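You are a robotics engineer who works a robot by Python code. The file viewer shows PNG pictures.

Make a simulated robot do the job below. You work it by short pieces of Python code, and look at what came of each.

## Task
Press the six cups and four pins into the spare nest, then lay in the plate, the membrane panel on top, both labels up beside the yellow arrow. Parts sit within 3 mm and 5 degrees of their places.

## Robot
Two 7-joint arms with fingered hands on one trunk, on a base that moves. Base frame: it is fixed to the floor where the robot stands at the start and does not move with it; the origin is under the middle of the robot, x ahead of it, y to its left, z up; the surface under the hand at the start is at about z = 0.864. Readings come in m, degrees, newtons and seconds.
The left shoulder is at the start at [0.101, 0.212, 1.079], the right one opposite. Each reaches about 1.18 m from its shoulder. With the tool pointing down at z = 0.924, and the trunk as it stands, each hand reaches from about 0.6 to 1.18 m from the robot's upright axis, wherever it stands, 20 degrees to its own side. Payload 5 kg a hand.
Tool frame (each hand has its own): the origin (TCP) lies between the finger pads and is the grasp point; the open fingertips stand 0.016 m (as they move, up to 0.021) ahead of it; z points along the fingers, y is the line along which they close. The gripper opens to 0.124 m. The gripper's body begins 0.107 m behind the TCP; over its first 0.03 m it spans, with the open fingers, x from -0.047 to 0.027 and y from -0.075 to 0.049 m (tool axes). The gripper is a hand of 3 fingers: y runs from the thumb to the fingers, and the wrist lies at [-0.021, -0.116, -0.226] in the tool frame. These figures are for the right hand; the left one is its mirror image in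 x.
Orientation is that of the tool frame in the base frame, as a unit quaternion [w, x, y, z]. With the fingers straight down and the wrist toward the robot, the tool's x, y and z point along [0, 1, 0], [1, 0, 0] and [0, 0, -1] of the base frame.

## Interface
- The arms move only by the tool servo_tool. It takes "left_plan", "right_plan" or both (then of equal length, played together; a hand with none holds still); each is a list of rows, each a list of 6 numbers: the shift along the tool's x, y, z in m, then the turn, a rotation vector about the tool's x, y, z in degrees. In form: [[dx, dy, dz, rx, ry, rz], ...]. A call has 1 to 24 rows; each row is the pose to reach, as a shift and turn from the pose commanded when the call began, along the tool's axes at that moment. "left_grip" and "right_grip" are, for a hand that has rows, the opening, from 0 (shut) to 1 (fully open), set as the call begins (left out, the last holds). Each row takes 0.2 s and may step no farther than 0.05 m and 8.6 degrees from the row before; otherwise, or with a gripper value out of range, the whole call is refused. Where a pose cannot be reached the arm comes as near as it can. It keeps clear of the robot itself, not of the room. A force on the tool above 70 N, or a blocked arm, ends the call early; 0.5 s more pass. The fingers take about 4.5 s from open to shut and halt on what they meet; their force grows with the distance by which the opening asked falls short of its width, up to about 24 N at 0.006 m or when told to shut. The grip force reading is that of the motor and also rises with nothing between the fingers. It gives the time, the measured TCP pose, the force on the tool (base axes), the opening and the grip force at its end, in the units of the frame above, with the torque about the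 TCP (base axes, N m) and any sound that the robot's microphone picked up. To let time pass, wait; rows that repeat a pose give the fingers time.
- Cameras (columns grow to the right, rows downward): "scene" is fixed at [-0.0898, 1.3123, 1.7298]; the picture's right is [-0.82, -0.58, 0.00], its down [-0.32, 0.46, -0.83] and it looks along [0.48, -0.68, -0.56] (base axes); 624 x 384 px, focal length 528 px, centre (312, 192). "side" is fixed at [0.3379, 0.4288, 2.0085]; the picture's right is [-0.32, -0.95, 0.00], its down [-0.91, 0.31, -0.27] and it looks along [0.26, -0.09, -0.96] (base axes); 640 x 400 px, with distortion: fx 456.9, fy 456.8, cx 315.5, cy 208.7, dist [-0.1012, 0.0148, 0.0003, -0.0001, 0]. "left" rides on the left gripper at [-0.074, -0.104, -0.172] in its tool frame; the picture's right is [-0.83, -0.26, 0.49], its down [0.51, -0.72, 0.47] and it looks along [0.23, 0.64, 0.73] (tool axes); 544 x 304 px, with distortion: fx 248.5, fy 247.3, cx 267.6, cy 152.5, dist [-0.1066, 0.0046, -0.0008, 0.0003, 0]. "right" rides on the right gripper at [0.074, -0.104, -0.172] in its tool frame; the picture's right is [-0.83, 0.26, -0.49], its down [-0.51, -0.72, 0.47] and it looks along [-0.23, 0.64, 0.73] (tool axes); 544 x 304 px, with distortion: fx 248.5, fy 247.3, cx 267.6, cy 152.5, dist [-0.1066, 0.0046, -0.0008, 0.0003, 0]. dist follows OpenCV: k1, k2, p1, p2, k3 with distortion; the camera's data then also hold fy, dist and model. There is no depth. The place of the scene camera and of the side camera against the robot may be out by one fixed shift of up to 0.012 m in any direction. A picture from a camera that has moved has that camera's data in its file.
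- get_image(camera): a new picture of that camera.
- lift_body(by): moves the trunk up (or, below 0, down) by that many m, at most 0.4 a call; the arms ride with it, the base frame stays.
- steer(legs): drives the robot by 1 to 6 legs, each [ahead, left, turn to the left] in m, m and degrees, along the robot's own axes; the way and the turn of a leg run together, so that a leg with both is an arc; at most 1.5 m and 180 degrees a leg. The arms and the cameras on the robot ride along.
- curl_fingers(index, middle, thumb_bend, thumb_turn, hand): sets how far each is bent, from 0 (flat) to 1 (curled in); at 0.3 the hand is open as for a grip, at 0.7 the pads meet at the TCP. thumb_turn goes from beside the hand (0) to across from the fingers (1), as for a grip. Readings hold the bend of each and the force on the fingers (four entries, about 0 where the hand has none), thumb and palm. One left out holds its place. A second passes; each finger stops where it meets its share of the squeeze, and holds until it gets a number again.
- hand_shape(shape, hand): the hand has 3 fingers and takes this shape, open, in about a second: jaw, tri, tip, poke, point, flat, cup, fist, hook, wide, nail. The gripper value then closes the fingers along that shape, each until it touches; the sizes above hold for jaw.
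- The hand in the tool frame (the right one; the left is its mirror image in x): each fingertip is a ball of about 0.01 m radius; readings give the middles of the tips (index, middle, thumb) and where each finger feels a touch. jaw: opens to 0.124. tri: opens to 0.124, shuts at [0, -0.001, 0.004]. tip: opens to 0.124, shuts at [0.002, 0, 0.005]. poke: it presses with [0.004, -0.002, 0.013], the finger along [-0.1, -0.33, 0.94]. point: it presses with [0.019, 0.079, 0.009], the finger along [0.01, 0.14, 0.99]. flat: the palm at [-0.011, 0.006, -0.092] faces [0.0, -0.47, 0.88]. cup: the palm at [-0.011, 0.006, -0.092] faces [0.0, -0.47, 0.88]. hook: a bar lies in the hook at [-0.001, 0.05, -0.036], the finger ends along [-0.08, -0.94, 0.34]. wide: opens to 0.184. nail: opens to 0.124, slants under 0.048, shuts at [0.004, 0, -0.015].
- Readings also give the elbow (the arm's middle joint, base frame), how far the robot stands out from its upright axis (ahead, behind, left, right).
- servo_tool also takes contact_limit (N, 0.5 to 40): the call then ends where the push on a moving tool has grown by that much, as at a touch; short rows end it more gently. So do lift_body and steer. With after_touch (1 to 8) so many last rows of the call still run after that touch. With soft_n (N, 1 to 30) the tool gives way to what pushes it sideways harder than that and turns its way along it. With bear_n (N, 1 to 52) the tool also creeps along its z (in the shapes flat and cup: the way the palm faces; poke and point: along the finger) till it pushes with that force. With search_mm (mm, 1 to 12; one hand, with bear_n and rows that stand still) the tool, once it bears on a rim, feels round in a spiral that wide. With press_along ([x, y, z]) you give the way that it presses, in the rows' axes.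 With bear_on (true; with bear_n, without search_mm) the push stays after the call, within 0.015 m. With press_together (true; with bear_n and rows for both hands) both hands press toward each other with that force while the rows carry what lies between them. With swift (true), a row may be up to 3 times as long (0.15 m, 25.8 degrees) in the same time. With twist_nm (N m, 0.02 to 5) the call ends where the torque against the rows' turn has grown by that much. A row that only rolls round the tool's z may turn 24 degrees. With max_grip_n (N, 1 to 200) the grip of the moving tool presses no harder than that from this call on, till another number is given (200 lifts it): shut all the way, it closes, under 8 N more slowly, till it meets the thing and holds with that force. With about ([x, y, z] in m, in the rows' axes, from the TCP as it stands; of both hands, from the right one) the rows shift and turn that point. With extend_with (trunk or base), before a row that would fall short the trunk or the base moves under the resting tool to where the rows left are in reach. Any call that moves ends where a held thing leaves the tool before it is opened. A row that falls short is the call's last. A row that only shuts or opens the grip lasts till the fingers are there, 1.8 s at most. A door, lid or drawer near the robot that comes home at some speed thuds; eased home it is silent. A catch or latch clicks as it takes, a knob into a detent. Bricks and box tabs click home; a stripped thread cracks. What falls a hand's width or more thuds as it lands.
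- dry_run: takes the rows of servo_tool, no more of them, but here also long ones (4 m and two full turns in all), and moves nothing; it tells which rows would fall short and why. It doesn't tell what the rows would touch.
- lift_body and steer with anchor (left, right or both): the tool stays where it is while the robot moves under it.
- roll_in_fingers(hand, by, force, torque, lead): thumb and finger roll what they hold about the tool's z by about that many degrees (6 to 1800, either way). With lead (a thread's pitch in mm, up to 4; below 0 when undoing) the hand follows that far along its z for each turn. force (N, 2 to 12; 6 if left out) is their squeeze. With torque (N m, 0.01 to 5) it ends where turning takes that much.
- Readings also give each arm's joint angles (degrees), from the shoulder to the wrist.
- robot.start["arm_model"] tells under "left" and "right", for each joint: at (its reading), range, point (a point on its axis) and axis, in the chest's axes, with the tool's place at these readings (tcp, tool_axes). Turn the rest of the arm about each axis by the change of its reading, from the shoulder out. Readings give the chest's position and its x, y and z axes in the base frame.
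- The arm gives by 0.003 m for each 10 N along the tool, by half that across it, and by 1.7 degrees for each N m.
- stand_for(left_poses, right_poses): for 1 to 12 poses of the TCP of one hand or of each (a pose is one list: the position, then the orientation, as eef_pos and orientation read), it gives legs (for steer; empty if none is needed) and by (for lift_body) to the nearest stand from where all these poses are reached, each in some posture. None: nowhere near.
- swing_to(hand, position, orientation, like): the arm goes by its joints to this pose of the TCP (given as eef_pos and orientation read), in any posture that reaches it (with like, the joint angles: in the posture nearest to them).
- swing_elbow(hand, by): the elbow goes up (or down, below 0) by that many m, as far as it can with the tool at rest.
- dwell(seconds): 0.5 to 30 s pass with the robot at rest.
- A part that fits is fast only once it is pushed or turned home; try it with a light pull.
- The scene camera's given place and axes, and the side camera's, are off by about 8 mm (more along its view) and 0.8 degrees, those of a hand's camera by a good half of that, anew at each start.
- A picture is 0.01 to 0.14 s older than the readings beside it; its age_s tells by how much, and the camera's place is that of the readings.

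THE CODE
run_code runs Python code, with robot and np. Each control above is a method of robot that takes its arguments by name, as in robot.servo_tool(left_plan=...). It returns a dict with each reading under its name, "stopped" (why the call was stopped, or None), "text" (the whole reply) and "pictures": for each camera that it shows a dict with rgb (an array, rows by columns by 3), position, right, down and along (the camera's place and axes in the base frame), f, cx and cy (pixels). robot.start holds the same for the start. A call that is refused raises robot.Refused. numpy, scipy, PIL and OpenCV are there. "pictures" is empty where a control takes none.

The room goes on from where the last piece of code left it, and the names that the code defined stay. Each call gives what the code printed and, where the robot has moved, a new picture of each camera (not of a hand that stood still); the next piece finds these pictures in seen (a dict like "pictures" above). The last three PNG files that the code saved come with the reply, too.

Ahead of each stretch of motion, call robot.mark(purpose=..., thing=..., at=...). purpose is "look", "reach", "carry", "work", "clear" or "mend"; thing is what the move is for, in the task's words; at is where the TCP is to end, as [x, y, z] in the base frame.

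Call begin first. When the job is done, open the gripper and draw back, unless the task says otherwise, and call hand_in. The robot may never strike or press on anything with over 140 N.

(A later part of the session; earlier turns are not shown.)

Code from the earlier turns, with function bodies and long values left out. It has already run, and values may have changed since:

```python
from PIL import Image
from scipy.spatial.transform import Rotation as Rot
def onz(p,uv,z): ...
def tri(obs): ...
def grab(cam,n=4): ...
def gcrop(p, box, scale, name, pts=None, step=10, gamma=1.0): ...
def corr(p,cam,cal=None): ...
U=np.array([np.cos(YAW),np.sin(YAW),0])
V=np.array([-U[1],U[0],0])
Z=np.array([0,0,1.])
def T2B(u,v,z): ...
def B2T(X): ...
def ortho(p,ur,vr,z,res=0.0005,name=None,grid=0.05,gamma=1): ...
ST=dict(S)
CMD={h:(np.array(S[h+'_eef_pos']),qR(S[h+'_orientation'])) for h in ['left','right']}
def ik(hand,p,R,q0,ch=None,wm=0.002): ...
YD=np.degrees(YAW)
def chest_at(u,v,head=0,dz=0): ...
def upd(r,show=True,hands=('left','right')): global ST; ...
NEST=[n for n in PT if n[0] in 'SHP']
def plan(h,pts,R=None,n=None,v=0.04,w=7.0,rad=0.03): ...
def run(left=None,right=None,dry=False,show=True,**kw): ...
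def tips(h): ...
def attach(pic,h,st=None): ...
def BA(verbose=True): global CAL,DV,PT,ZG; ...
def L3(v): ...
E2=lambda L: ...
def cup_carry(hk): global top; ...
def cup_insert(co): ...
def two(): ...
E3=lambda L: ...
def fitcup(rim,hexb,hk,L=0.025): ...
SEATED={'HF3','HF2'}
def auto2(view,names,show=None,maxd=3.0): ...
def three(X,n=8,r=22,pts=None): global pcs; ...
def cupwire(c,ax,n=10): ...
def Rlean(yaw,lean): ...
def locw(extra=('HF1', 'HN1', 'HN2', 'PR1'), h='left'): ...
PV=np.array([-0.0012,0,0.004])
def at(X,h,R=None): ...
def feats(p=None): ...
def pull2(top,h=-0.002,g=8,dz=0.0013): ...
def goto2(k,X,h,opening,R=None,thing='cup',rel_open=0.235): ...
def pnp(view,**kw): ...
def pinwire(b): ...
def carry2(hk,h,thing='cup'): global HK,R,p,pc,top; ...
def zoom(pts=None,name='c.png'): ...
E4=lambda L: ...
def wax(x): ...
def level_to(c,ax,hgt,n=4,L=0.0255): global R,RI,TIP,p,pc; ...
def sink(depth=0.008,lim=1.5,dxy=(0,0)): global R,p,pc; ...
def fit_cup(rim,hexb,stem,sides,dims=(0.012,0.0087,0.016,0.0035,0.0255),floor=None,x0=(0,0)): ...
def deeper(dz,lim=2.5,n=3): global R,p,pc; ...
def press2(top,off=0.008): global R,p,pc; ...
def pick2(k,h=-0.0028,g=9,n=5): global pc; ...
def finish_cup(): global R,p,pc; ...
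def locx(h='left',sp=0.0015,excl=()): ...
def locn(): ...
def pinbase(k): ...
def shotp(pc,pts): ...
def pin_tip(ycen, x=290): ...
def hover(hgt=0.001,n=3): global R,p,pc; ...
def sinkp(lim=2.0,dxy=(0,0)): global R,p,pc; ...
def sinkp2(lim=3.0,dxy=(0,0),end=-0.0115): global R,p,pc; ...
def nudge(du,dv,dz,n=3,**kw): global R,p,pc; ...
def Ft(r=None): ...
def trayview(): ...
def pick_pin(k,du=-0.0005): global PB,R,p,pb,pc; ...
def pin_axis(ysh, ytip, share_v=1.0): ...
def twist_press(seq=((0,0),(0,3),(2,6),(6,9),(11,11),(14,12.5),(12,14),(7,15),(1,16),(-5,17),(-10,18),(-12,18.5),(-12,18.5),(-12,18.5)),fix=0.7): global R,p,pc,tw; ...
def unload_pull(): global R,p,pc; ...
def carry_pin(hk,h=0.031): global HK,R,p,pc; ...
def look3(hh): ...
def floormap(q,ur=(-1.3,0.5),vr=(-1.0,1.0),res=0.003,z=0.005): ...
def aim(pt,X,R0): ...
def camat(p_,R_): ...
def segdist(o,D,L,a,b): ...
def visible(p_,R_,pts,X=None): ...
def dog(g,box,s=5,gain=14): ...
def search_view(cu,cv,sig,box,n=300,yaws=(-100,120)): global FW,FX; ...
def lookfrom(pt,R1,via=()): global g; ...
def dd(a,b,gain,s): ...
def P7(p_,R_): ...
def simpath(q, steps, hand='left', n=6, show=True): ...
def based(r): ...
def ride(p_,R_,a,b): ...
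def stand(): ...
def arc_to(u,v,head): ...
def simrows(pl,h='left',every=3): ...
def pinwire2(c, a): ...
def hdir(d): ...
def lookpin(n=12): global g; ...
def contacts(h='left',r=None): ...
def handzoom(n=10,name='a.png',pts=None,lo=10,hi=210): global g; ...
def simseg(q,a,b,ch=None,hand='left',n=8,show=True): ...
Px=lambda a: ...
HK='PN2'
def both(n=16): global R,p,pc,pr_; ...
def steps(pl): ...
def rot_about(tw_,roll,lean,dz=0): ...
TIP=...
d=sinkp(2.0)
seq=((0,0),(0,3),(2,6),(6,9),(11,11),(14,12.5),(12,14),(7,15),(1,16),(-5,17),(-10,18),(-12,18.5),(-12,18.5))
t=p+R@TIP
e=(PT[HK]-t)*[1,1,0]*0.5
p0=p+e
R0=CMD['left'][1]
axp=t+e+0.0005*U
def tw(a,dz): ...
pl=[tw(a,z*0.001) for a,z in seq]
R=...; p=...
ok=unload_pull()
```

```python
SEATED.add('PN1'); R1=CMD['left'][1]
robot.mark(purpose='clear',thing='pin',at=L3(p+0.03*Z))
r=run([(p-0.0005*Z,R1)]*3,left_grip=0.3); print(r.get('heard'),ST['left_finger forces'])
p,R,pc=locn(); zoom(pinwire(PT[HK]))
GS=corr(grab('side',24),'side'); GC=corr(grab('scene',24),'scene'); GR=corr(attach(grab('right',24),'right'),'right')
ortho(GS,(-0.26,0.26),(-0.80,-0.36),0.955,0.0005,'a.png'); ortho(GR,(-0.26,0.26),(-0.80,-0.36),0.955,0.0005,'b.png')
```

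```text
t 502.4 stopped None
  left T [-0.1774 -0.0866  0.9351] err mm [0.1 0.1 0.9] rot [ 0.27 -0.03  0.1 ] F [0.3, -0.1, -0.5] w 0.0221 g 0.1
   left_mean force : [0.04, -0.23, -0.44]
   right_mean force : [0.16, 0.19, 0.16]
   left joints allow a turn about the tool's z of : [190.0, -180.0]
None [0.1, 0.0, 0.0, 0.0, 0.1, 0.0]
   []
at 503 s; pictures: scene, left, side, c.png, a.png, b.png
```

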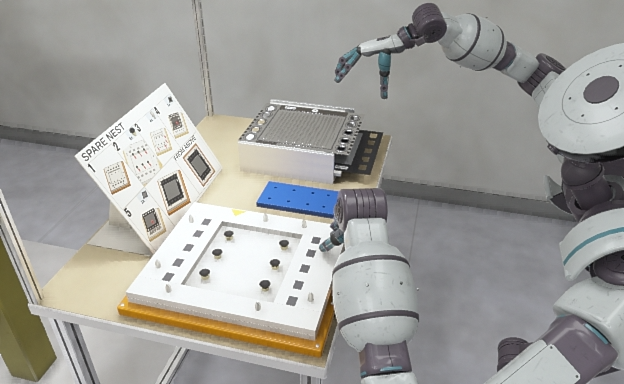

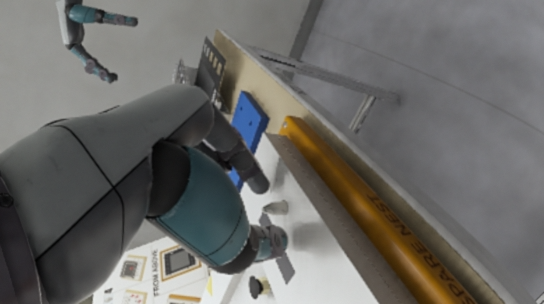

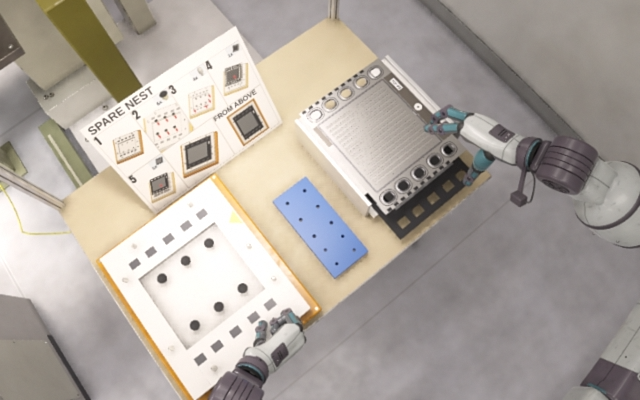

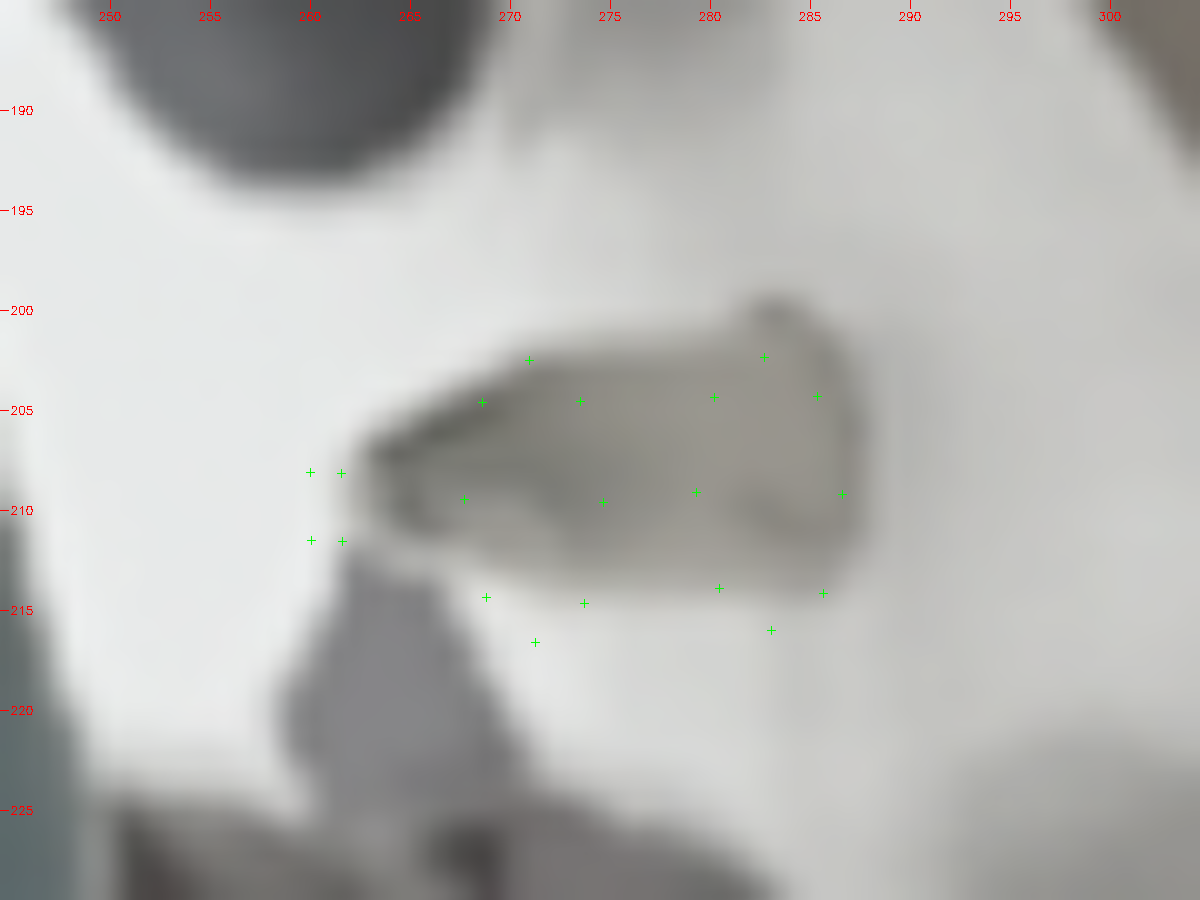

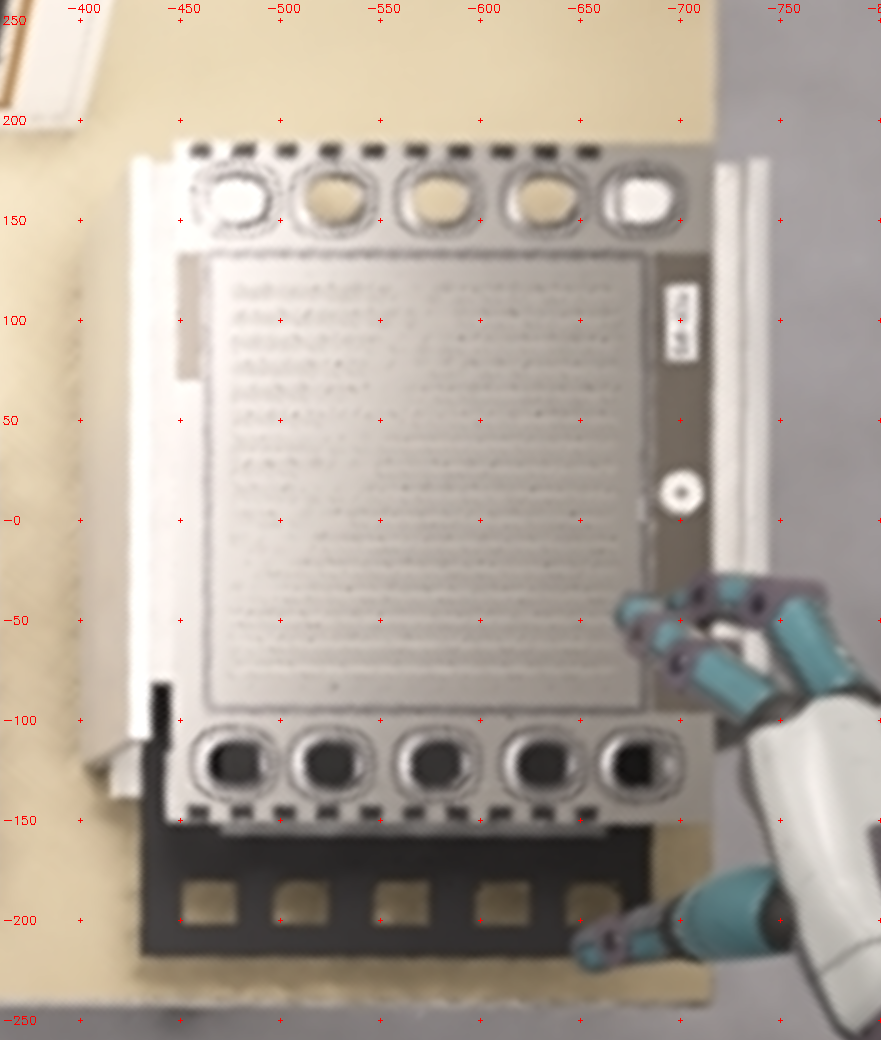

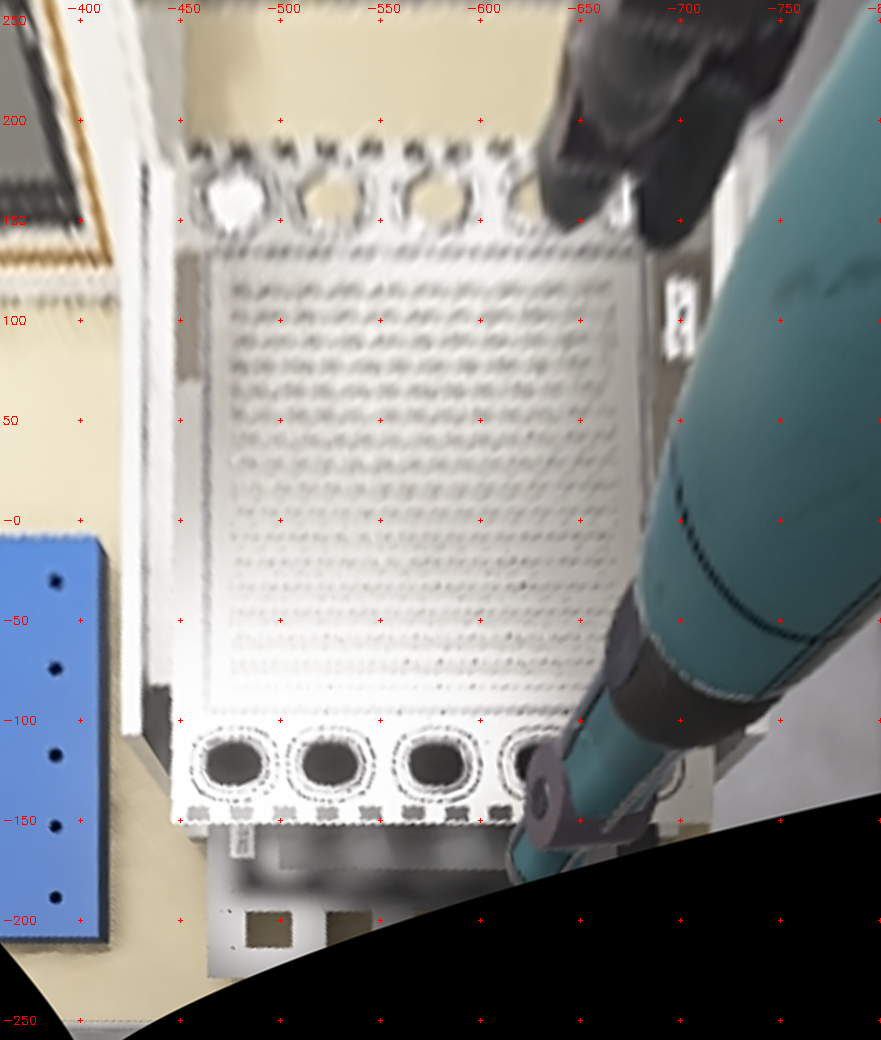

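```python
LAM=25; HH=0.007; DD=0.007
def hands(C,psi,gap=0.0,h=None):
    h=HH if h is None else h; out={}
    for hd,s in(('left',1),('right',-1)):
        R_=Rlean(psi,s*LAM); out[hd]=(np.array(C)+s*(0.17+DD+gap)*hdir(psi+90)-h*Z-R_@np.array([0,0,0.004]),R_)
    return out
QL=np.array([100,60,-50,110,80,-65,0.]); 
def evalst(st,items,show=True):
    ch=chest_at(*st); res=[]
    for hd in('left','right'):
        q=QL.copy()
        for C,psi in items:
            a,b=hands(C,psi)[hd]; q,e,pts=ik(hd,a,b,q,ch); res.append(e)
            if show: print('  ',hd,np.round(B2T(C),2),psi,np.round(q).astype(int),round(e,3),'elbow',np.round(B2T(pts[3]),2))
    return max(res)
CPL=T2B(0.019,-0.580,0.954); CMB=T2B(-0.045,-0.582,0.893); CN=T2B(0.0013,-0.0013,0.937)
for st in [(-0.56,0.0,-55),(-0.52,0.0,-65),(-0.56,-0.1,-55)]:
    print(st); evalst(st,[(CPL,-90),(CPL+0.06*Z,-90),(CPL+0.06*Z+0.2*V,-90),(CMB,-90),(CMB-0.24*U,-90)])
```

```text
(-0.56, 0.0, -55)
   left [ 0.02 -0.58  0.95] -90 [114  44 -55  64 102 -79 -10] 0.0 elbow [ 0.13 -0.08  1.02]
   left [ 0.02 -0.58  1.01] -90 [119  43 -56  62 103 -82  -8] 0.0 elbow [ 0.13 -0.09  1.05]
   left [ 0.02 -0.38  1.01] -90 [110  67 -51  86 113 -82  -6] 0.0 elbow [0.14 0.11 1.04]
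   left [-0.04 -0.58  0.89] -90 [106  46 -54  77  99 -73  -3] 0.0 elbow [ 0.13 -0.05  0.97]
   left [-0.28 -0.58  0.89] -90 [105  45 -61 107  85 -64  29] 0.0 elbow [ 0.13 -0.06  0.96]
   right [ 0.02 -0.58  0.95] -90 [131  37 -86 126  54 -96 129] 0.0 elbow [-0.66 -0.68  1.12]
   right [ 0.02 -0.58  1.01] -90 [137  37 -84 124  60 -97 127] 0.0 elbow [-0.66 -0.68  1.16]
   right [ 0.02 -0.38  1.01] -90 [ 150   19  -89  134   74 -103  156] 0.0 elbow [-0.53 -0.62  1.26]
   right [-0.04 -0.58  0.89] -90 [123  45 -85 134  46 -95 129] 0.0 elbow [-0.73 -0.68  1.06]
   right [-0.28 -0.58  0.89] -90 [137  82 -97 144  60 -76 108] 0.047 elbow [-1.   -0.56  1.09]
(-0.52, 0.0, -65)
   left [ 0.02 -0.58  0.95] -90 [106  60 -50  78 103 -76  -3] 0.0 elbow [ 0.19 -0.06  1.01]
   left [ 0.02 -0.58  1.01] -90 [113  59 -52  77 104 -80  -1] 0.0 elbow [ 0.19 -0.07  1.04]
   left [ 0.02 -0.38  1.01] -90 [ 85  83 -28  97 117 -78  -4] 0.0 elbow [0.18 0.13 1.05]
   left [-0.04 -0.58  0.89] -90 [ 97  61 -48  89 100 -69   3] 0.0 elbow [ 0.18 -0.04  0.98]
   left [-0.28 -0.58  0.89] -90 [101  58 -57 116  83 -61  36] 0.0 elbow [ 0.18 -0.07  0.98]
   right [ 0.02 -0.58  0.95] -90 [131  29 -85 125  53 -93 127] 0.0 elbow [-0.67 -0.66  1.12]
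   right [ 0.02 -0.58  1.01] -90 [137  29 -83 123  60 -94 125] 0.0 elbow [-0.67 -0.65  1.16]
   right [ 0.02 -0.38  1.01] -90 [ 149   13  -86  134   73 -101  153] 0.0 elbow [-0.55 -0.61  1.26]
   right [-0.04 -0.58  0.89] -90 [123  38 -85 133  46 -93 126] 0.0 elbow [-0.74 -0.65  1.06]
   right [-0.28 -0.58  0.89] -90 [134  74 -95 144  58 -73 107] 0.035 elbow [-1.01 -0.52  1.1 ]
(-0.56, -0.1, -55)
   left [ 0.02 -0.58  0.95] -90 [109  56 -53  78 106 -78  -8] 0.0 elbow [ 0.15 -0.08  1.01]
   left [ 0.02 -0.58  1.01] -90 [115  55 -55  76 108 -82  -6] 0.0 elbow [ 0.15 -0.09  1.04]
   left [ 0.02 -0.38  1.01] -90 [100  78 -43  93 119 -83 -10] 0.0 elbow [0.12 0.1  1.05]
   left [-0.04 -0.58  0.89] -90 [100  58 -51  89 103 -72  -2] 0.0 elbow [ 0.14 -0.05  0.97]
   left [-0.28 -0.58  0.89] -90 [101  57 -58 119  88 -62  30] 0.0 elbow [ 0.14 -0.06  0.97]
   right [ 0.02 -0.58  0.95] -90 [ 138   29  -91  133   59 -100  144] 0.0 elbow [-0.6  -0.77  1.17]
   right [ 0.02 -0.58  1.01] -90 [ 144   29  -88  131   66 -100  141] 0.0 elbow [-0.6  -0.76  1.21]
   right [ 0.02 -0.38  1.01] -90 [ 155    6  -88  135   82 -104  169] 0.0 elbow [-0.45 -0.66  1.31]
   right [-0.04 -0.58  0.89] -90 [ 131   36  -93  141   50 -102  145] 0.0 elbow [-0.65 -0.78  1.11]
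   right [-0.28 -0.58  0.89] -90 [ 149   71 -104  144   73  -82  115] 0.101 elbow [-0.94 -0.7   1.14]
at 503 s; pictures: none, as the robot has not moved
```

```python
for st in [(-0.54,-0.05,-60,0.25),(-0.58,-0.12,-50,0.25),(-0.6,-0.2,-40,0.28)]:
    print(st); evalst(st,[(CPL,-90),(CPL+0.06*Z+0.2*V,-90),(CMB,-90),(CMB-0.24*U,-90),(CMB-0.24*U+0.12*Z,-90)])
```

```text
(-0.54, -0.05, -60, 0.25)
   left [ 0.02 -0.58  0.95] -90 [ 82  52 -40  74  97 -67 -18] 0.0 elbow [ 0.13 -0.06  1.13]
   left [ 0.02 -0.38  1.01] -90 [ 49  70  -9  95 106 -69 -18] 0.0 elbow [0.12 0.13 1.17]
   left [-0.04 -0.58  0.89] -90 [ 74  50 -38  81  91 -62 -14] 0.0 elbow [ 0.11 -0.05  1.09]
   left [-0.28 -0.58  0.89] -90 [ 75  52 -54 110  71 -49  22] 0.0 elbow [ 0.11 -0.04  1.09]
   left [-0.28 -0.58  1.01] -90 [ 87  56 -57 116  77 -54  29] 0.0 elbow [ 0.14 -0.05  1.16]
   right [ 0.02 -0.58  0.95] -90 [  82   27  -69  125   10 -100  112] 0.0 elbow [-0.67 -0.61  1.03]
   right [ 0.02 -0.38  1.01] -90 [ 117    7 -103  135   38 -114  162] 0.0 elbow [-0.46 -0.66  1.24]
   right [-0.04 -0.58  0.89] -90 [ 71  34 -67 128   4 -93 109] 0.0 elbow [-0.76 -0.57  0.99]
   right [-0.28 -0.58  0.89] -90 [ 68  71 -76 144   2 -73 123] 0.01 elbow [-1.   -0.56  1.17]
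   right [-0.28 -0.58  1.01] -90 [ 122   74 -110  144   31  -66  121] 0.065 elbow [-0.99 -0.61  1.3 ]
(-0.58, -0.12, -50, 0.25)
   left [ 0.02 -0.58  0.95] -90 [ 89  45 -47  69  98 -71 -24] 0.0 elbow [ 0.08 -0.08  1.13]
   left [ 0.02 -0.38  1.01] -90 [ 72  67 -32  89 109 -73 -25] 0.0 elbow [0.07 0.11 1.18]
   left [-0.04 -0.58  0.89] -90 [ 81  45 -45  77  94 -65 -20] 0.0 elbow [ 0.06 -0.06  1.09]
   left [-0.28 -0.58  0.89] -90 [ 77  48 -57 109  75 -52  13] 0.0 elbow [ 0.06 -0.03  1.08]
   left [-0.28 -0.58  1.01] -90 [ 89  52 -59 115  81 -56  21] 0.0 elbow [ 0.09 -0.03  1.15]
   right [ 0.02 -0.58  0.95] -90 [  77   27  -67  129    5 -110  116] 0.0 elbow [-0.63 -0.68  1.  ]
   right [ 0.02 -0.38  1.01] -90 [ 120    5 -105  134   46 -115  172] 0.008 elbow [-0.38 -0.7   1.27]
   right [-0.04 -0.58  0.89] -90 [  87   38  -87  132    9 -102  134] 0.0 elbow [-0.69 -0.74  1.08]
   right [-0.28 -0.58  0.89] -90 [  81   69 -102  144  -11  -82  143] 0.058 elbow [-0.92 -0.72  1.18]
   right [-0.28 -0.58  1.01] -90 [ 126   72 -116  144   35  -72  130] 0.121 elbow [-0.91 -0.75  1.31]
(-0.6, -0.2, -40, 0.28)
   left [ 0.02 -0.58  0.95] -90 [ 92  38 -51  65  99 -72 -30] 0.0 elbow [ 0.05 -0.11  1.15]
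   left [ 0.02 -0.38  1.01] -90 [ 82  60 -44  84 110 -75 -32] 0.0 elbow [0.03 0.08 1.2 ]
   left [-0.04 -0.58  0.89] -90 [ 84  38 -50  73  95 -67 -27] 0.0 elbow [ 0.02 -0.09  1.11]
   left [-0.28 -0.58  0.89] -90 [ 76  44 -59 107  78 -54   4] 0.0 elbow [ 0.   -0.02  1.09]
   left [-0.28 -0.58  1.01] -90 [ 88  48 -62 115  83 -57  13] 0.0 elbow [ 0.04 -0.03  1.16]
   right [ 0.02 -0.58  0.95] -90 [  87   32  -84  132   11 -115  140] 0.0 elbow [-0.55 -0.81  1.09]
   right [ 0.02 -0.38  1.01] -90 [ 114    8 -104  132   44 -115  172] 0.03 elbow [-0.32 -0.75  1.25]
   right [-0.04 -0.58  0.89] -90 [  59   34  -67  134  -11 -109  122] 0.0 elbow [-0.69 -0.72  0.98]
   right [-0.28 -0.58  0.89] -90 [ 49  61 -88 144 -32 -99 146] 0.056 elbow [-0.87 -0.77  1.1 ]
   right [-0.28 -0.58  1.01] -90 [  40   46  -77  144  -47 -115  128] 0.136 elbow [-0.84 -0.69  1.  ]
at 503 s; pictures: none, as the robot has not moved
```

```python
for st in [(-0.54,0.08,-72,0.22),(-0.58,0.02,-72,0.22),(-0.62,0.02,-72,0.22)]:
    print(st); evalst(st,[(CPL,-90),(CPL+0.06*Z+0.1*V,-90),(CMB,-90),(CMB-0.24*U,-90),(CMB-0.24*U+0.12*Z,-90)])
```

```text
(-0.54, 0.08, -72, 0.22)
   left [ 0.02 -0.58  0.95] -90 [ 84  54 -34  64  95 -69 -18] 0.0 elbow [ 0.12 -0.06  1.12]
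   left [ 0.02 -0.48  1.01] -90 [ 72  66 -25  80 101 -69 -13] 0.0 elbow [0.15 0.04 1.15]
   left [-0.04 -0.58  0.89] -90 [ 76  52 -32  72  91 -63 -13] 0.0 elbow [ 0.11 -0.05  1.08]
   left [-0.28 -0.58  0.89] -90 [ 76  54 -48 101  74 -50  22] 0.0 elbow [ 0.11 -0.04  1.08]
   left [-0.28 -0.58  1.01] -90 [ 89  59 -53 106  80 -55  29] 0.0 elbow [ 0.14 -0.05  1.15]
   right [ 0.02 -0.58  0.95] -90 [ 97  20 -76 108  24 -85 107] 0.0 elbow [-0.71 -0.51  1.08]
   right [ 0.02 -0.48  1.01] -90 [111  18 -87 119  32 -93 123] 0.0 elbow [-0.68 -0.54  1.17]
   right [-0.04 -0.58  0.89] -90 [ 82  25 -67 112  15 -82  98] 0.0 elbow [-0.77 -0.45  1.  ]
   right [-0.28 -0.58  0.89] -90 [ 64  52 -49 129  22 -71  90] 0.0 elbow [-1.   -0.35  1.03]
   right [-0.28 -0.58  1.01] -90 [ 85  58 -58 135  35 -78  96] 0.0 elbow [-1.01 -0.41  1.13]
(-0.58, 0.02, -72, 0.22)
   left [ 0.02 -0.58  0.95] -90 [ 79  58 -29  65  99 -71 -22] 0.0 elbow [ 0.09 -0.08  1.12]
   left [ 0.02 -0.48  1.01] -90 [ 62  70 -15  79 105 -72 -18] 0.0 elbow [0.11 0.03 1.16]
   left [-0.04 -0.58  0.89] -90 [ 69  56 -25  74  94 -65 -17] 0.0 elbow [ 0.08 -0.06  1.08]
   left [-0.28 -0.58  0.89] -90 [ 67  61 -41 105  78 -49  18] 0.0 elbow [ 0.09 -0.03  1.09]
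   left [-0.28 -0.58  1.01] -90 [ 82  67 -47 110  85 -54  24] 0.0 elbow [ 0.11 -0.04  1.17]
   right [ 0.02 -0.58  0.95] -90 [ 99  14 -80 109  22 -90 112] 0.0 elbow [-0.7  -0.57  1.08]
   right [ 0.02 -0.48  1.01] -90 [113  10 -91 118  33 -97 131] 0.0 elbow [-0.65 -0.6   1.19]
   right [-0.04 -0.58  0.89] -90 [ 81  19 -69 113  10 -88 100] 0.0 elbow [-0.77 -0.5   0.98]
   right [-0.28 -0.58  0.89] -90 [ 64  47 -54 134  15 -79  94] 0.0 elbow [-1.01 -0.41  1.  ]
   right [-0.28 -0.58  1.01] -90 [ 92  53 -68 141  31 -85 106] 0.0 elbow [-1.01 -0.51  1.13]
(-0.62, 0.02, -72, 0.22)
   left [ 0.02 -0.58  0.95] -90 [ 84  57 -31  55  99 -74 -28] 0.0 elbow [ 0.05 -0.11  1.13]
   left [ 0.02 -0.48  1.01] -90 [ 69  69 -20  71 106 -74 -23] 0.0 elbow [0.07 0.01 1.16]
   left [-0.04 -0.58  0.89] -90 [ 73  55 -25  66  95 -68 -23] 0.0 elbow [ 0.04 -0.08  1.09]
   left [-0.28 -0.58  0.89] -90 [ 65  61 -36 101  82 -51  11] 0.0 elbow [ 0.04 -0.02  1.09]
   left [-0.28 -0.58  1.01] -90 [ 79  67 -42 106  88 -55  18] 0.0 elbow [ 0.07 -0.03  1.16]
   right [ 0.02 -0.58  0.95] -90 [100  10 -81 103  22 -89 112] 0.0 elbow [-0.7  -0.56  1.09]
   right [ 0.02 -0.48  1.01] -90 [113   6 -91 113  33 -96 129] 0.0 elbow [-0.66 -0.59  1.19]
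   right [-0.04 -0.58  0.89] -90 [ 85  15 -72 109  12 -88 103] 0.0 elbow [-0.77 -0.51  0.99]
   right [-0.28 -0.58  0.89] -90 [ 68  42 -58 132  14 -82  96] 0.0 elbow [-1.01 -0.44  0.99]
   right [-0.28 -0.58  1.01] -90 [ 94  47 -70 138  30 -88 107] 0.0 elbow [-1.01 -0.53  1.12]
at 503 s; pictures: none, as the robot has not moved
```

```python
robot.mark(purpose='clear',thing='pin',at=L3(p+0.22*Z))
r=based(robot.lift_body(by=0.22)); print(r['chest axes'],r['stands out'],r.get('heard'))
s=stand(); print(s, Rot.from_euler('z',-(s[2]+YD),degrees=True).apply(np.array(r['chest position'])-T2B(s[0],s[1],0)))
```

```text
t 505.8 None base [-0.8461 -0.1475] 0.14673361170938648 chest [-0.8082 -0.1451  1.3023] [ 0.87  0.32 -0.37] [-0.484, 0.079] None
  left [-0.1745 -0.0861  1.1552] [80.7, 42.5, -42.8, 118.8, 80.3, -73.0, -50.4] elbow [-0.46  0.37  1.13] [-0.7, -0.5, -0.6]
  right [-0.1505 -0.5995  1.317 ] [81.1, 74.5, -26.6, 109.1, 74.7, -74.7, 32.7] elbow [-0.65 -0.81  1.25] [-0.6, 0.0, 0.4]
[[0.8709, 0.3202, -0.3727], [-0.3451, 0.9386, 0.0001], [0.3498, 0.1286, 0.9279]] [0.784, 0.26, 0.61, 0.756] None
(np.float64(-0.8461014532217465), np.float64(-0.14746393280767506), np.float64(0.14673361170938648), 0.21150000000000002) [0.0379 0.0023 1.3023]
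at 506 s; pictures: scene, right, left, side
```

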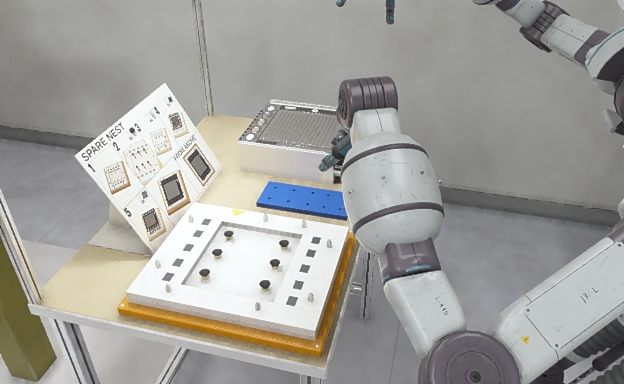

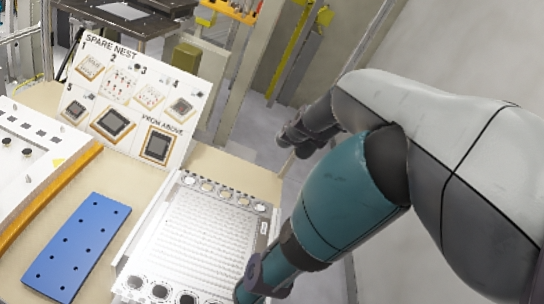

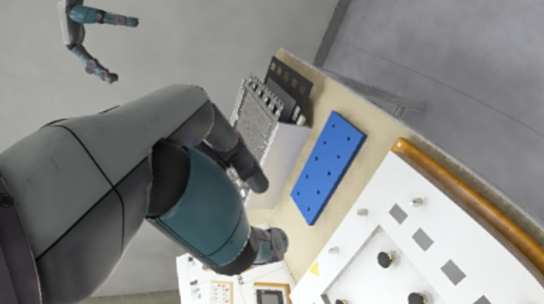

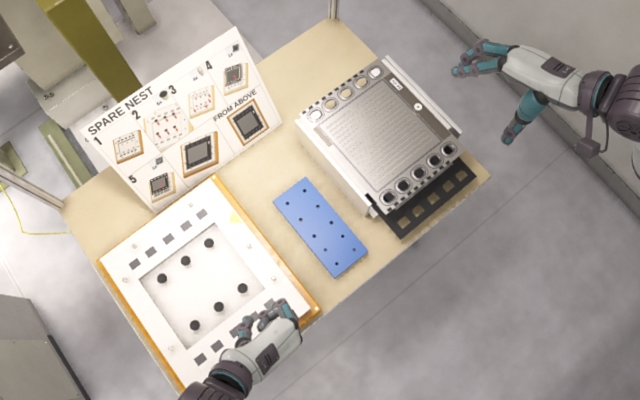

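```python
s=stand(); Rz0=Rot.from_euler('z',s[2]+YD,degrees=True).as_matrix()
CHP=Rz0.T@(np.array(ST['chest position'])-T2B(s[0],s[1],0)); CHR=Rz0.T@np.array(ST['chest axes']).T
def chest_at(u,v,head=0,dz=0):
    Rz=Rot.from_euler('z',YD+head,degrees=True).as_matrix(); return T2B(u,v,0)+Rz@CHP, Rz@CHR
for k in NEST: print(k,B2T(PT[k]))
for st in [(-0.54,0.04,-70)]:
    print(st); evalst(st,[(CPL,-90),(CPL+0.06*Z+0.1*V,-90),(CMB,-90),(CMB-0.24*U,-90),(CMB-0.24*U+0.12*Z,-90)])
evalst((-0.54,0.52,-70),[(CN,-90)]); evalst((-0.56,-0.6,70),[(CN,90)])
GS=corr(grab('side',24),'side'); ortho(GS,(-0.24,0.26),(-0.2,0.2),0.925,0.0005,'a.png')
GR2=corr(attach(grab('right',24),'right'),'right'); gcrop(GR2,(50,30,215,175),7,'b.png',None,step=20)
```

```text
HF1 [ 0.0711 -0.0718  0.8992]
HF2 [ 0.0715 -0.0018  0.8992]
HF3 [0.0718 0.0682 0.8992]
HN1 [-0.0691 -0.0712  0.8992]
HN2 [-0.0688 -0.0011  0.8992]
HN3 [-0.0684  0.069   0.8992]
PN1 [-0.1764 -0.0857  0.915 ]
PN2 [-0.1754  0.0895  0.915 ]
PR1 [ 0.0008 -0.1438  0.915 ]
PR2 [-0.0994 -0.1434  0.915 ]
SF1 [ 0.142  -0.0999  0.915 ]
SF2 [ 0.142  -0.0521  0.915 ]
SF3 [0.1424 0.0009 0.915 ]
SF4 [0.1426 0.0539 0.915 ]
SF5 [0.1427 0.1019 0.915 ]
SN1 [-0.1402 -0.0986  0.915 ]
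SN2 [-0.14   -0.0506  0.915 ]
SN3 [-0.1398  0.0024  0.915 ]
SN4 [-0.1395  0.0554  0.915 ]
SN5 [-0.1392  0.1034  0.915 ]
(-0.54, 0.04, -70)
   left [ 0.02 -0.58  0.95] -90 [ 74  51 -37  60  95 -70 -20] 0.0 elbow [ 0.11 -0.07  1.12]
   left [ 0.02 -0.48  1.01] -90 [ 65  64 -31  77 102 -70 -14] 0.0 elbow [0.14 0.04 1.15]
   left [-0.04 -0.58  0.89] -90 [ 65  50 -34  68  91 -64 -15] 0.0 elbow [ 0.09 -0.05  1.08]
   left [-0.28 -0.58  0.89] -90 [ 65  53 -51  99  75 -50  21] 0.0 elbow [ 0.1  -0.03  1.08]
   left [-0.28 -0.58  1.01] -90 [ 78  57 -56 104  81 -55  27] 0.0 elbow [ 0.13 -0.04  1.15]
   right [ 0.02 -0.58  0.95] -90 [ 84  21 -77 108  25 -85 108] 0.0 elbow [-0.71 -0.52  1.09]
   right [ 0.02 -0.48  1.01] -90 [ 99  19 -89 119  34 -92 126] 0.0 elbow [-0.68 -0.55  1.19]
   right [-0.04 -0.58  0.89] -90 [ 69  26 -67 112  16 -83  99] 0.0 elbow [-0.77 -0.46  1.  ]
   right [-0.28 -0.58  0.89] -90 [ 50  53 -49 130  21 -72  92] 0.0 elbow [-1.01 -0.36  1.03]
   right [-0.28 -0.58  1.01] -90 [ 75  60 -62 135  36 -77 100] 0.0 elbow [-1.02 -0.43  1.15]
   left [ 0.   -0.    0.94] -90 [ 57  61 -29  77  99 -65 -16] 0.0 elbow [0.12 0.52 1.11]
   right [ 0.   -0.    0.94] -90 [ 80  20 -80 118  19 -93 115] 0.0 elbow [-0.71 -0.02  1.06]
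   left [ 0.   -0.    0.94] 90 [ 81  20 -77 108  21 -86 109] 0.0 elbow [-0.73 -0.05  1.07]
   right [ 0.   -0.    0.94] 90 [ 71  52 -35  61  96 -69 -21] 0.0 elbow [ 0.09 -0.51  1.11]
at 506 s; pictures: a.png, b.png
```

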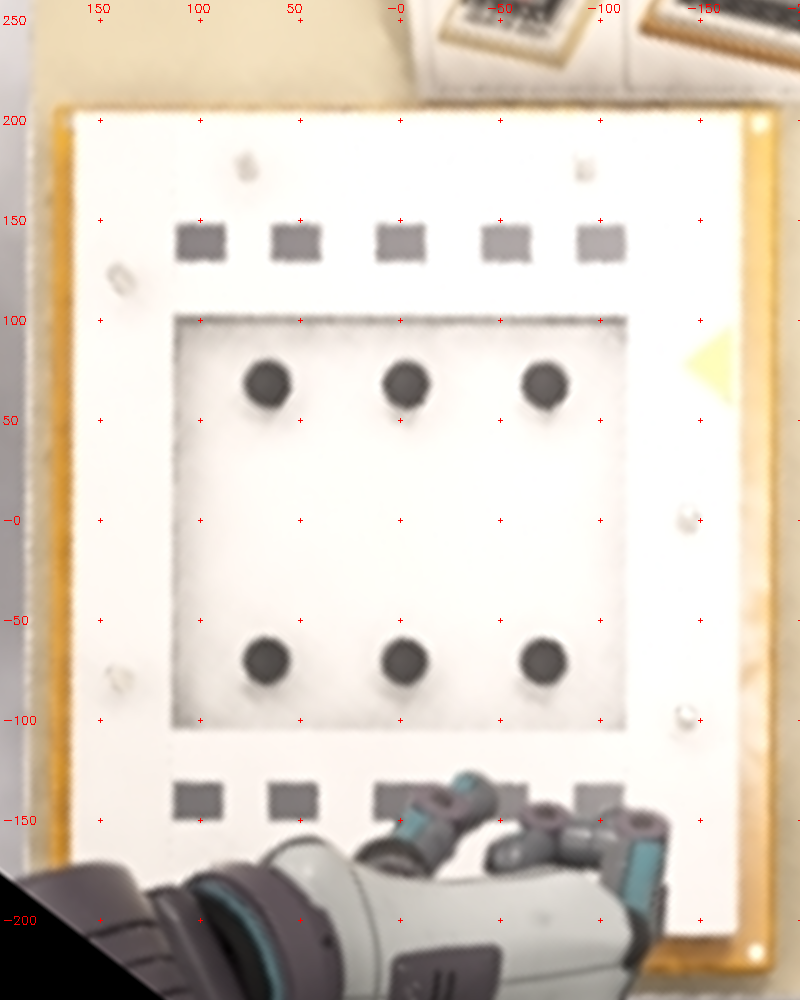

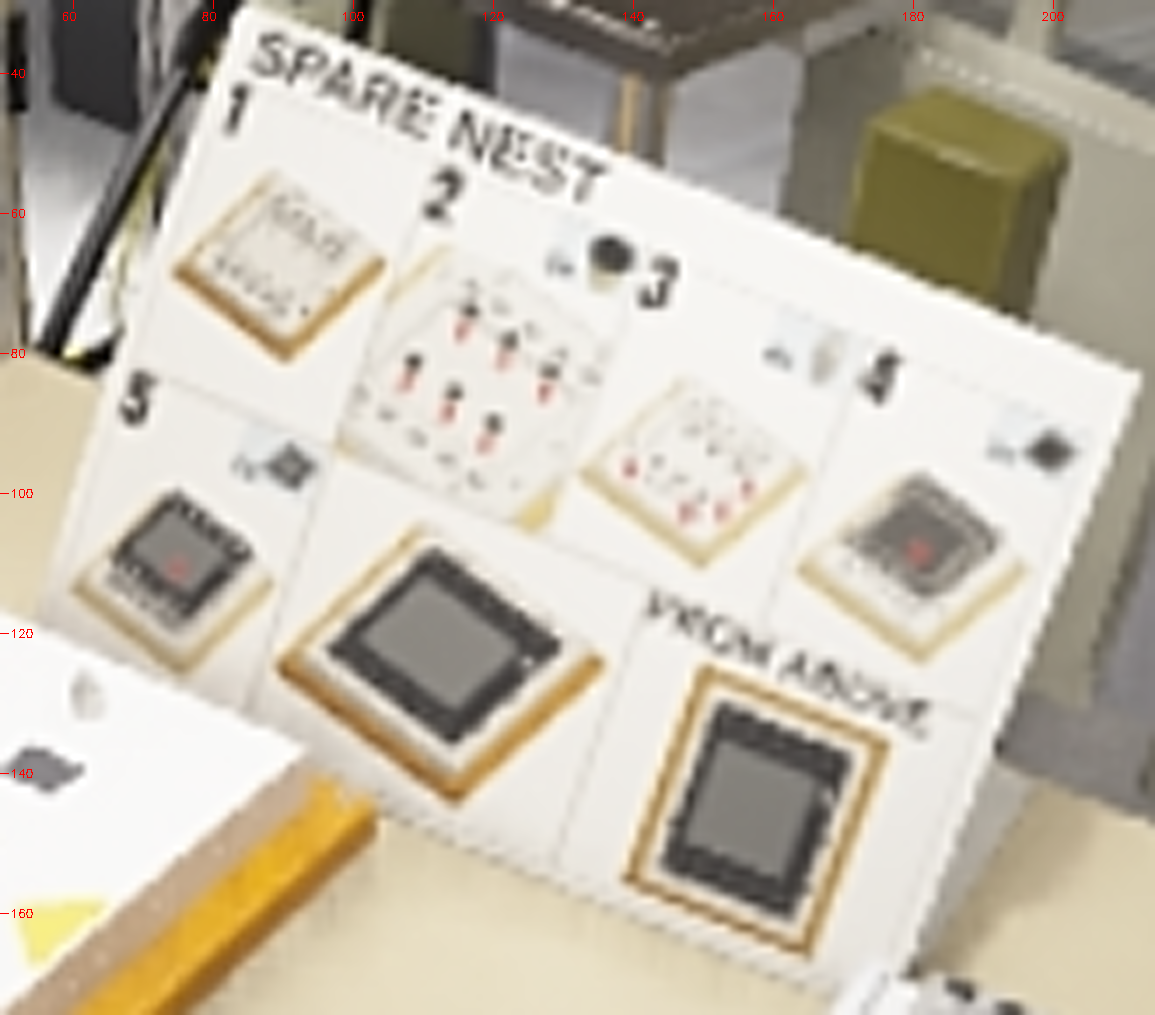

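```python
CN=T2B(0.0013,-0.0015,0.915); NY=-0.28
SA=(-0.55,0.04,-70)
robot.mark(purpose='reach',thing='plate',at=L3(hands(CPL,-90)['left'][0]))
r=based(robot.steer(legs=[arc_to(*SA)]))
r=upd(robot.hand_shape(shape='tip',hand='right'),False); print(ST['right_fingertips'],ST['left_fingertips'])
```

```text
t 509.7 None base [-0.5532  0.0475] -68.35326638829062 chest [-0.537   0.0121  1.3013] [ 0.62 -0.7  -0.37] [-0.484, 0.08] None
  left [-0.2533 -0.5565  1.1562] [80.8, 42.5, -42.8, 118.8, 80.2, -73.0, -50.3] elbow [ 0.07 -0.12  1.13] [0.2, 0.4, 0.0]
  right [-0.7231 -0.7671  1.3197] [81.3, 74.5, -26.6, 109.0, 74.6, -74.8, 32.6] elbow [-1.1  -0.38  1.25] [1.0, -0.3, -0.1]
[[0.0007, 0.0667, 0.0035], [-0.0129, -0.0041, -0.0541], [-0.0003, -0.0722, 0.0021]] [[-0.0012, 0.028, 0.0049], [0.0117, -0.0042, -0.057], [-0.0003, -0.0287, 0.0026]]
at 511 s; pictures: scene, right, left, side
```

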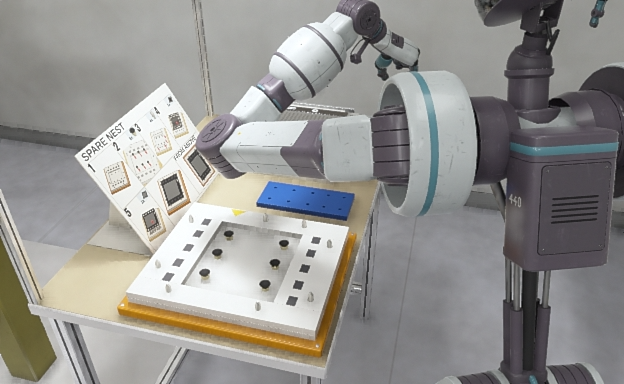

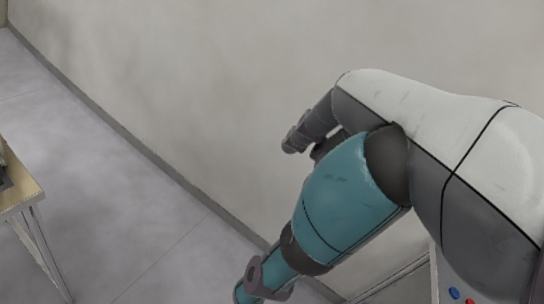

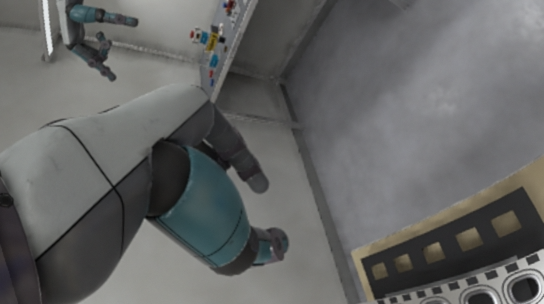

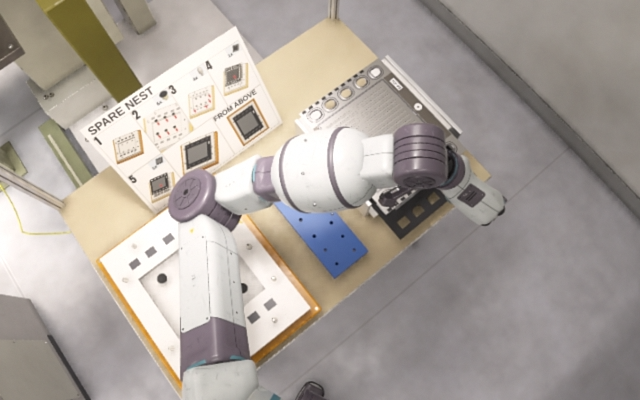

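```python
gl_=corr(attach(seen['left'],'left'),'left'); gr_=corr(attach(seen['right'],'right'),'right')
print('panel leg foot',B2T(onz(gl_,(303,125),0.0)))
PSI=-90.35
H=hands(CPL+0.03*Z,PSI,gap=0.012)
pl=plan('left',[H['left'][0]+0.06*Z-0.04*U,H['left'][0]],H['left'][1],n=20,rad=0.06); pr=plan('right',[H['right'][0]+0.05*Z-0.04*U,H['right'][0]],H['right'][1],n=20,rad=0.06)
print(steps(pl),steps(pr)); simrows(pl,'left',5); simrows(pr,'right',5); run(pl,pr,dry=True)
```

```text
panel leg foot [[-1.445  -1.6126  0.    ]]
(np.float64(0.033), np.float64(6.4)) (np.float64(0.045), np.float64(1.8))
[-0.17 -0.56  1.13] [ 89.  55. -57. 113.  90. -60. -44.] 0.0 elbow [ 0.12 -0.06  1.2 ] wrist [-0.07 -0.44  1.33] cam [-0.12 -0.39  1.24]
[-0.01 -0.57  1.09] [ 81.  57. -47.  95.  96. -64. -36.] 0.0 elbow [ 0.12 -0.03  1.17] wrist [ 0.09 -0.45  1.29] cam [ 0.01 -0.41  1.23]
[ 0.15 -0.58  1.04] [ 82.  53. -44.  68.  99. -71. -27.] 0.0 elbow [ 0.11 -0.06  1.16] wrist [ 0.26 -0.46  1.24] cam [ 0.16 -0.45  1.22]
[ 0.21 -0.58  0.98] [ 81.  48. -41.  52.  96. -73. -23.] 0.0 elbow [ 0.09 -0.09  1.15] wrist [ 0.33 -0.47  1.18] cam [ 0.22 -0.48  1.17]
[-0.63 -0.73  1.27] [101.  75. -58. 118.  69. -68.  53.] 0.0 elbow [-1.1  -0.39  1.29] wrist [-0.74 -0.6   1.45] cam [-0.63 -0.59  1.42]
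[-0.44 -0.66  1.16] [105.  58. -74. 125.  51. -75.  86.] 0.0 elbow [-0.99 -0.49  1.27] wrist [-0.55 -0.54  1.35] cam [-0.45 -0.53  1.33]
[-0.26 -0.6   1.06] [100.  35. -83. 119.  38. -84. 110.] 0.0 elbow [-0.8  -0.55  1.22] wrist [-0.37 -0.47  1.25] cam [-0.26 -0.48  1.24]
[-0.17 -0.58  0.98] [ 90.  23. -80. 109.  29. -85. 112.] 0.0 elbow [-0.72 -0.53  1.13] wrist [-0.29 -0.46  1.18] cam [-0.18 -0.47  1.17]
every row is in reach
left fingertips at the last pose, as now bent (base frame): [[0.944, 0.145, 0.977], [0.969, 0.188, 1.028], [0.927, 0.199, 0.978]]
right fingertips at the last pose, as now bent (base frame): [[0.603, -0.018, 0.977], [0.543, 0.036, 1.025], [0.554, 0.112, 0.978]]
at 513 s; pictures: scene, side
```

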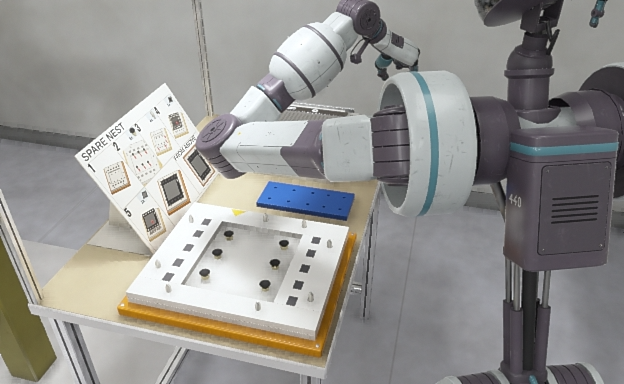

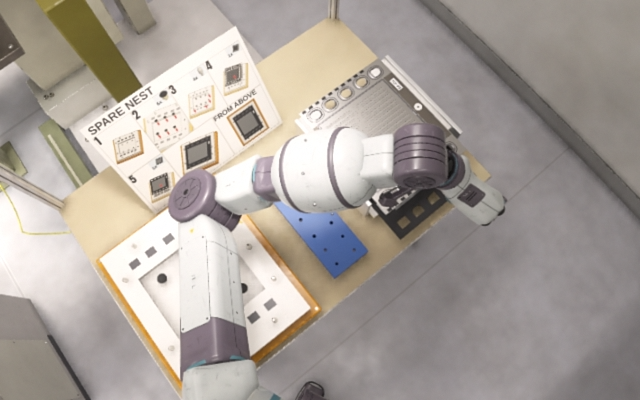

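```python
for obs in ([(GS,(236.5,27)),(GC,(165,83.5)),(GR2,(212.5,83))],[(GS,(283,122.5)),(GC,(222.5,170.5))],[(GS,(80,127)),(GC,(74.5,154.5)),(GR2,(84,30.3))]):
    X=tri(obs); print(X if isinstance(X,tuple) else B2T(X))
```

```text
(array([1.0439, 0.3823, 1.1251]), [array([-0.6,  0.3]), array([-0.1, -0.8]), array([0. , 0.7])])
(array([0.9121, 0.3268, 0.8487]), [array([0.4, 0.3]), array([-0.4, -0.1])])
(array([0.905 , 0.775 , 1.1268]), [array([-0. ,  2.4]), array([ 0.1, -0. ]), array([ 1.7, -0.6])])
at 513 s; pictures: none, as the robot has not moved
```

```python
r=run(pl,pr,left_grip=0.6,right_grip=0.6)
def arms():
    for h in('left','right'): print(h,ST[h+'_joint angles'],'elbow',np.round(B2T(ST[h+'_elbow']),2),'tips',[B2T(t).tolist() for t in tips(h)[[0,2]]],ST[h+'_finger forces'])
arms(); print(ST['left_fingertips'],ST['right_fingertips'])
def handpics(n=10):
    global gL,gR
    gL=corr(attach(grab('left',n),'left'),'left'); gR=corr(attach(grab('right',n),'right'),'right')
handpics()
Image.fromarray(np.hstack([ortho(q,(-0.2,0.24),(-0.76,-0.40),0.955,0.0005) for q in(gL,gR)])).save('a.png')
```

```text
t 519.3 stopped None
  left T [ 0.2105 -0.5828  0.9822] err mm [ 1.3 -1.2  1.6] rot [ 0.21  0.12 -0.16] F [0.3, -0.4, 1.3] w 0.0722 g 0.0
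  right T [-0.1726 -0.5778  0.981 ] err mm [-1.2  0.6  0.4] rot [ 0.1   0.05 -0.08] F [-0.2, -0.4, -0.5] w 0.075 g 0.1
   left joints allow a turn about the tool's z of : [30.0, -140.0]
   right joints allow a turn about the tool's z of : [80.0, -80.0]
left [79.8, 46.1, -35.3, 51.9, 91.5, -75.6, -22.9] elbow [ 0.08 -0.1   1.14] tips [[0.20794984556796017, -0.6282154281364999, 0.977614848943474], [0.21016679436521032, -0.5352387013705727, 0.9795573776882983]] [0.0, 0.0, 0.0, 0.0, 0.1, 0.0]
right [73.8, 18.0, -61.3, 108.9, 18.5, -92.3, 96.0] elbow [-0.7  -0.48  1.02] tips [[-0.17141505936380025, -0.6248432428887798, 0.9767925850825779], [-0.17052004727081055, -0.530147649002962, 0.9770636053136242]] [0.1, 0.0, 0.1, 0.0, 0.1, 0.0]
[[-0.0001, 0.0455, 0.0049], [0.0117, -0.0042, -0.057], [0.0005, -0.0475, 0.0029]] [[-0.0003, 0.047, 0.0044], [-0.0129, -0.0052, -0.056], [-0.0001, -0.0477, 0.0044]]
at 519 s; pictures: scene, right, left, side, a.png
```

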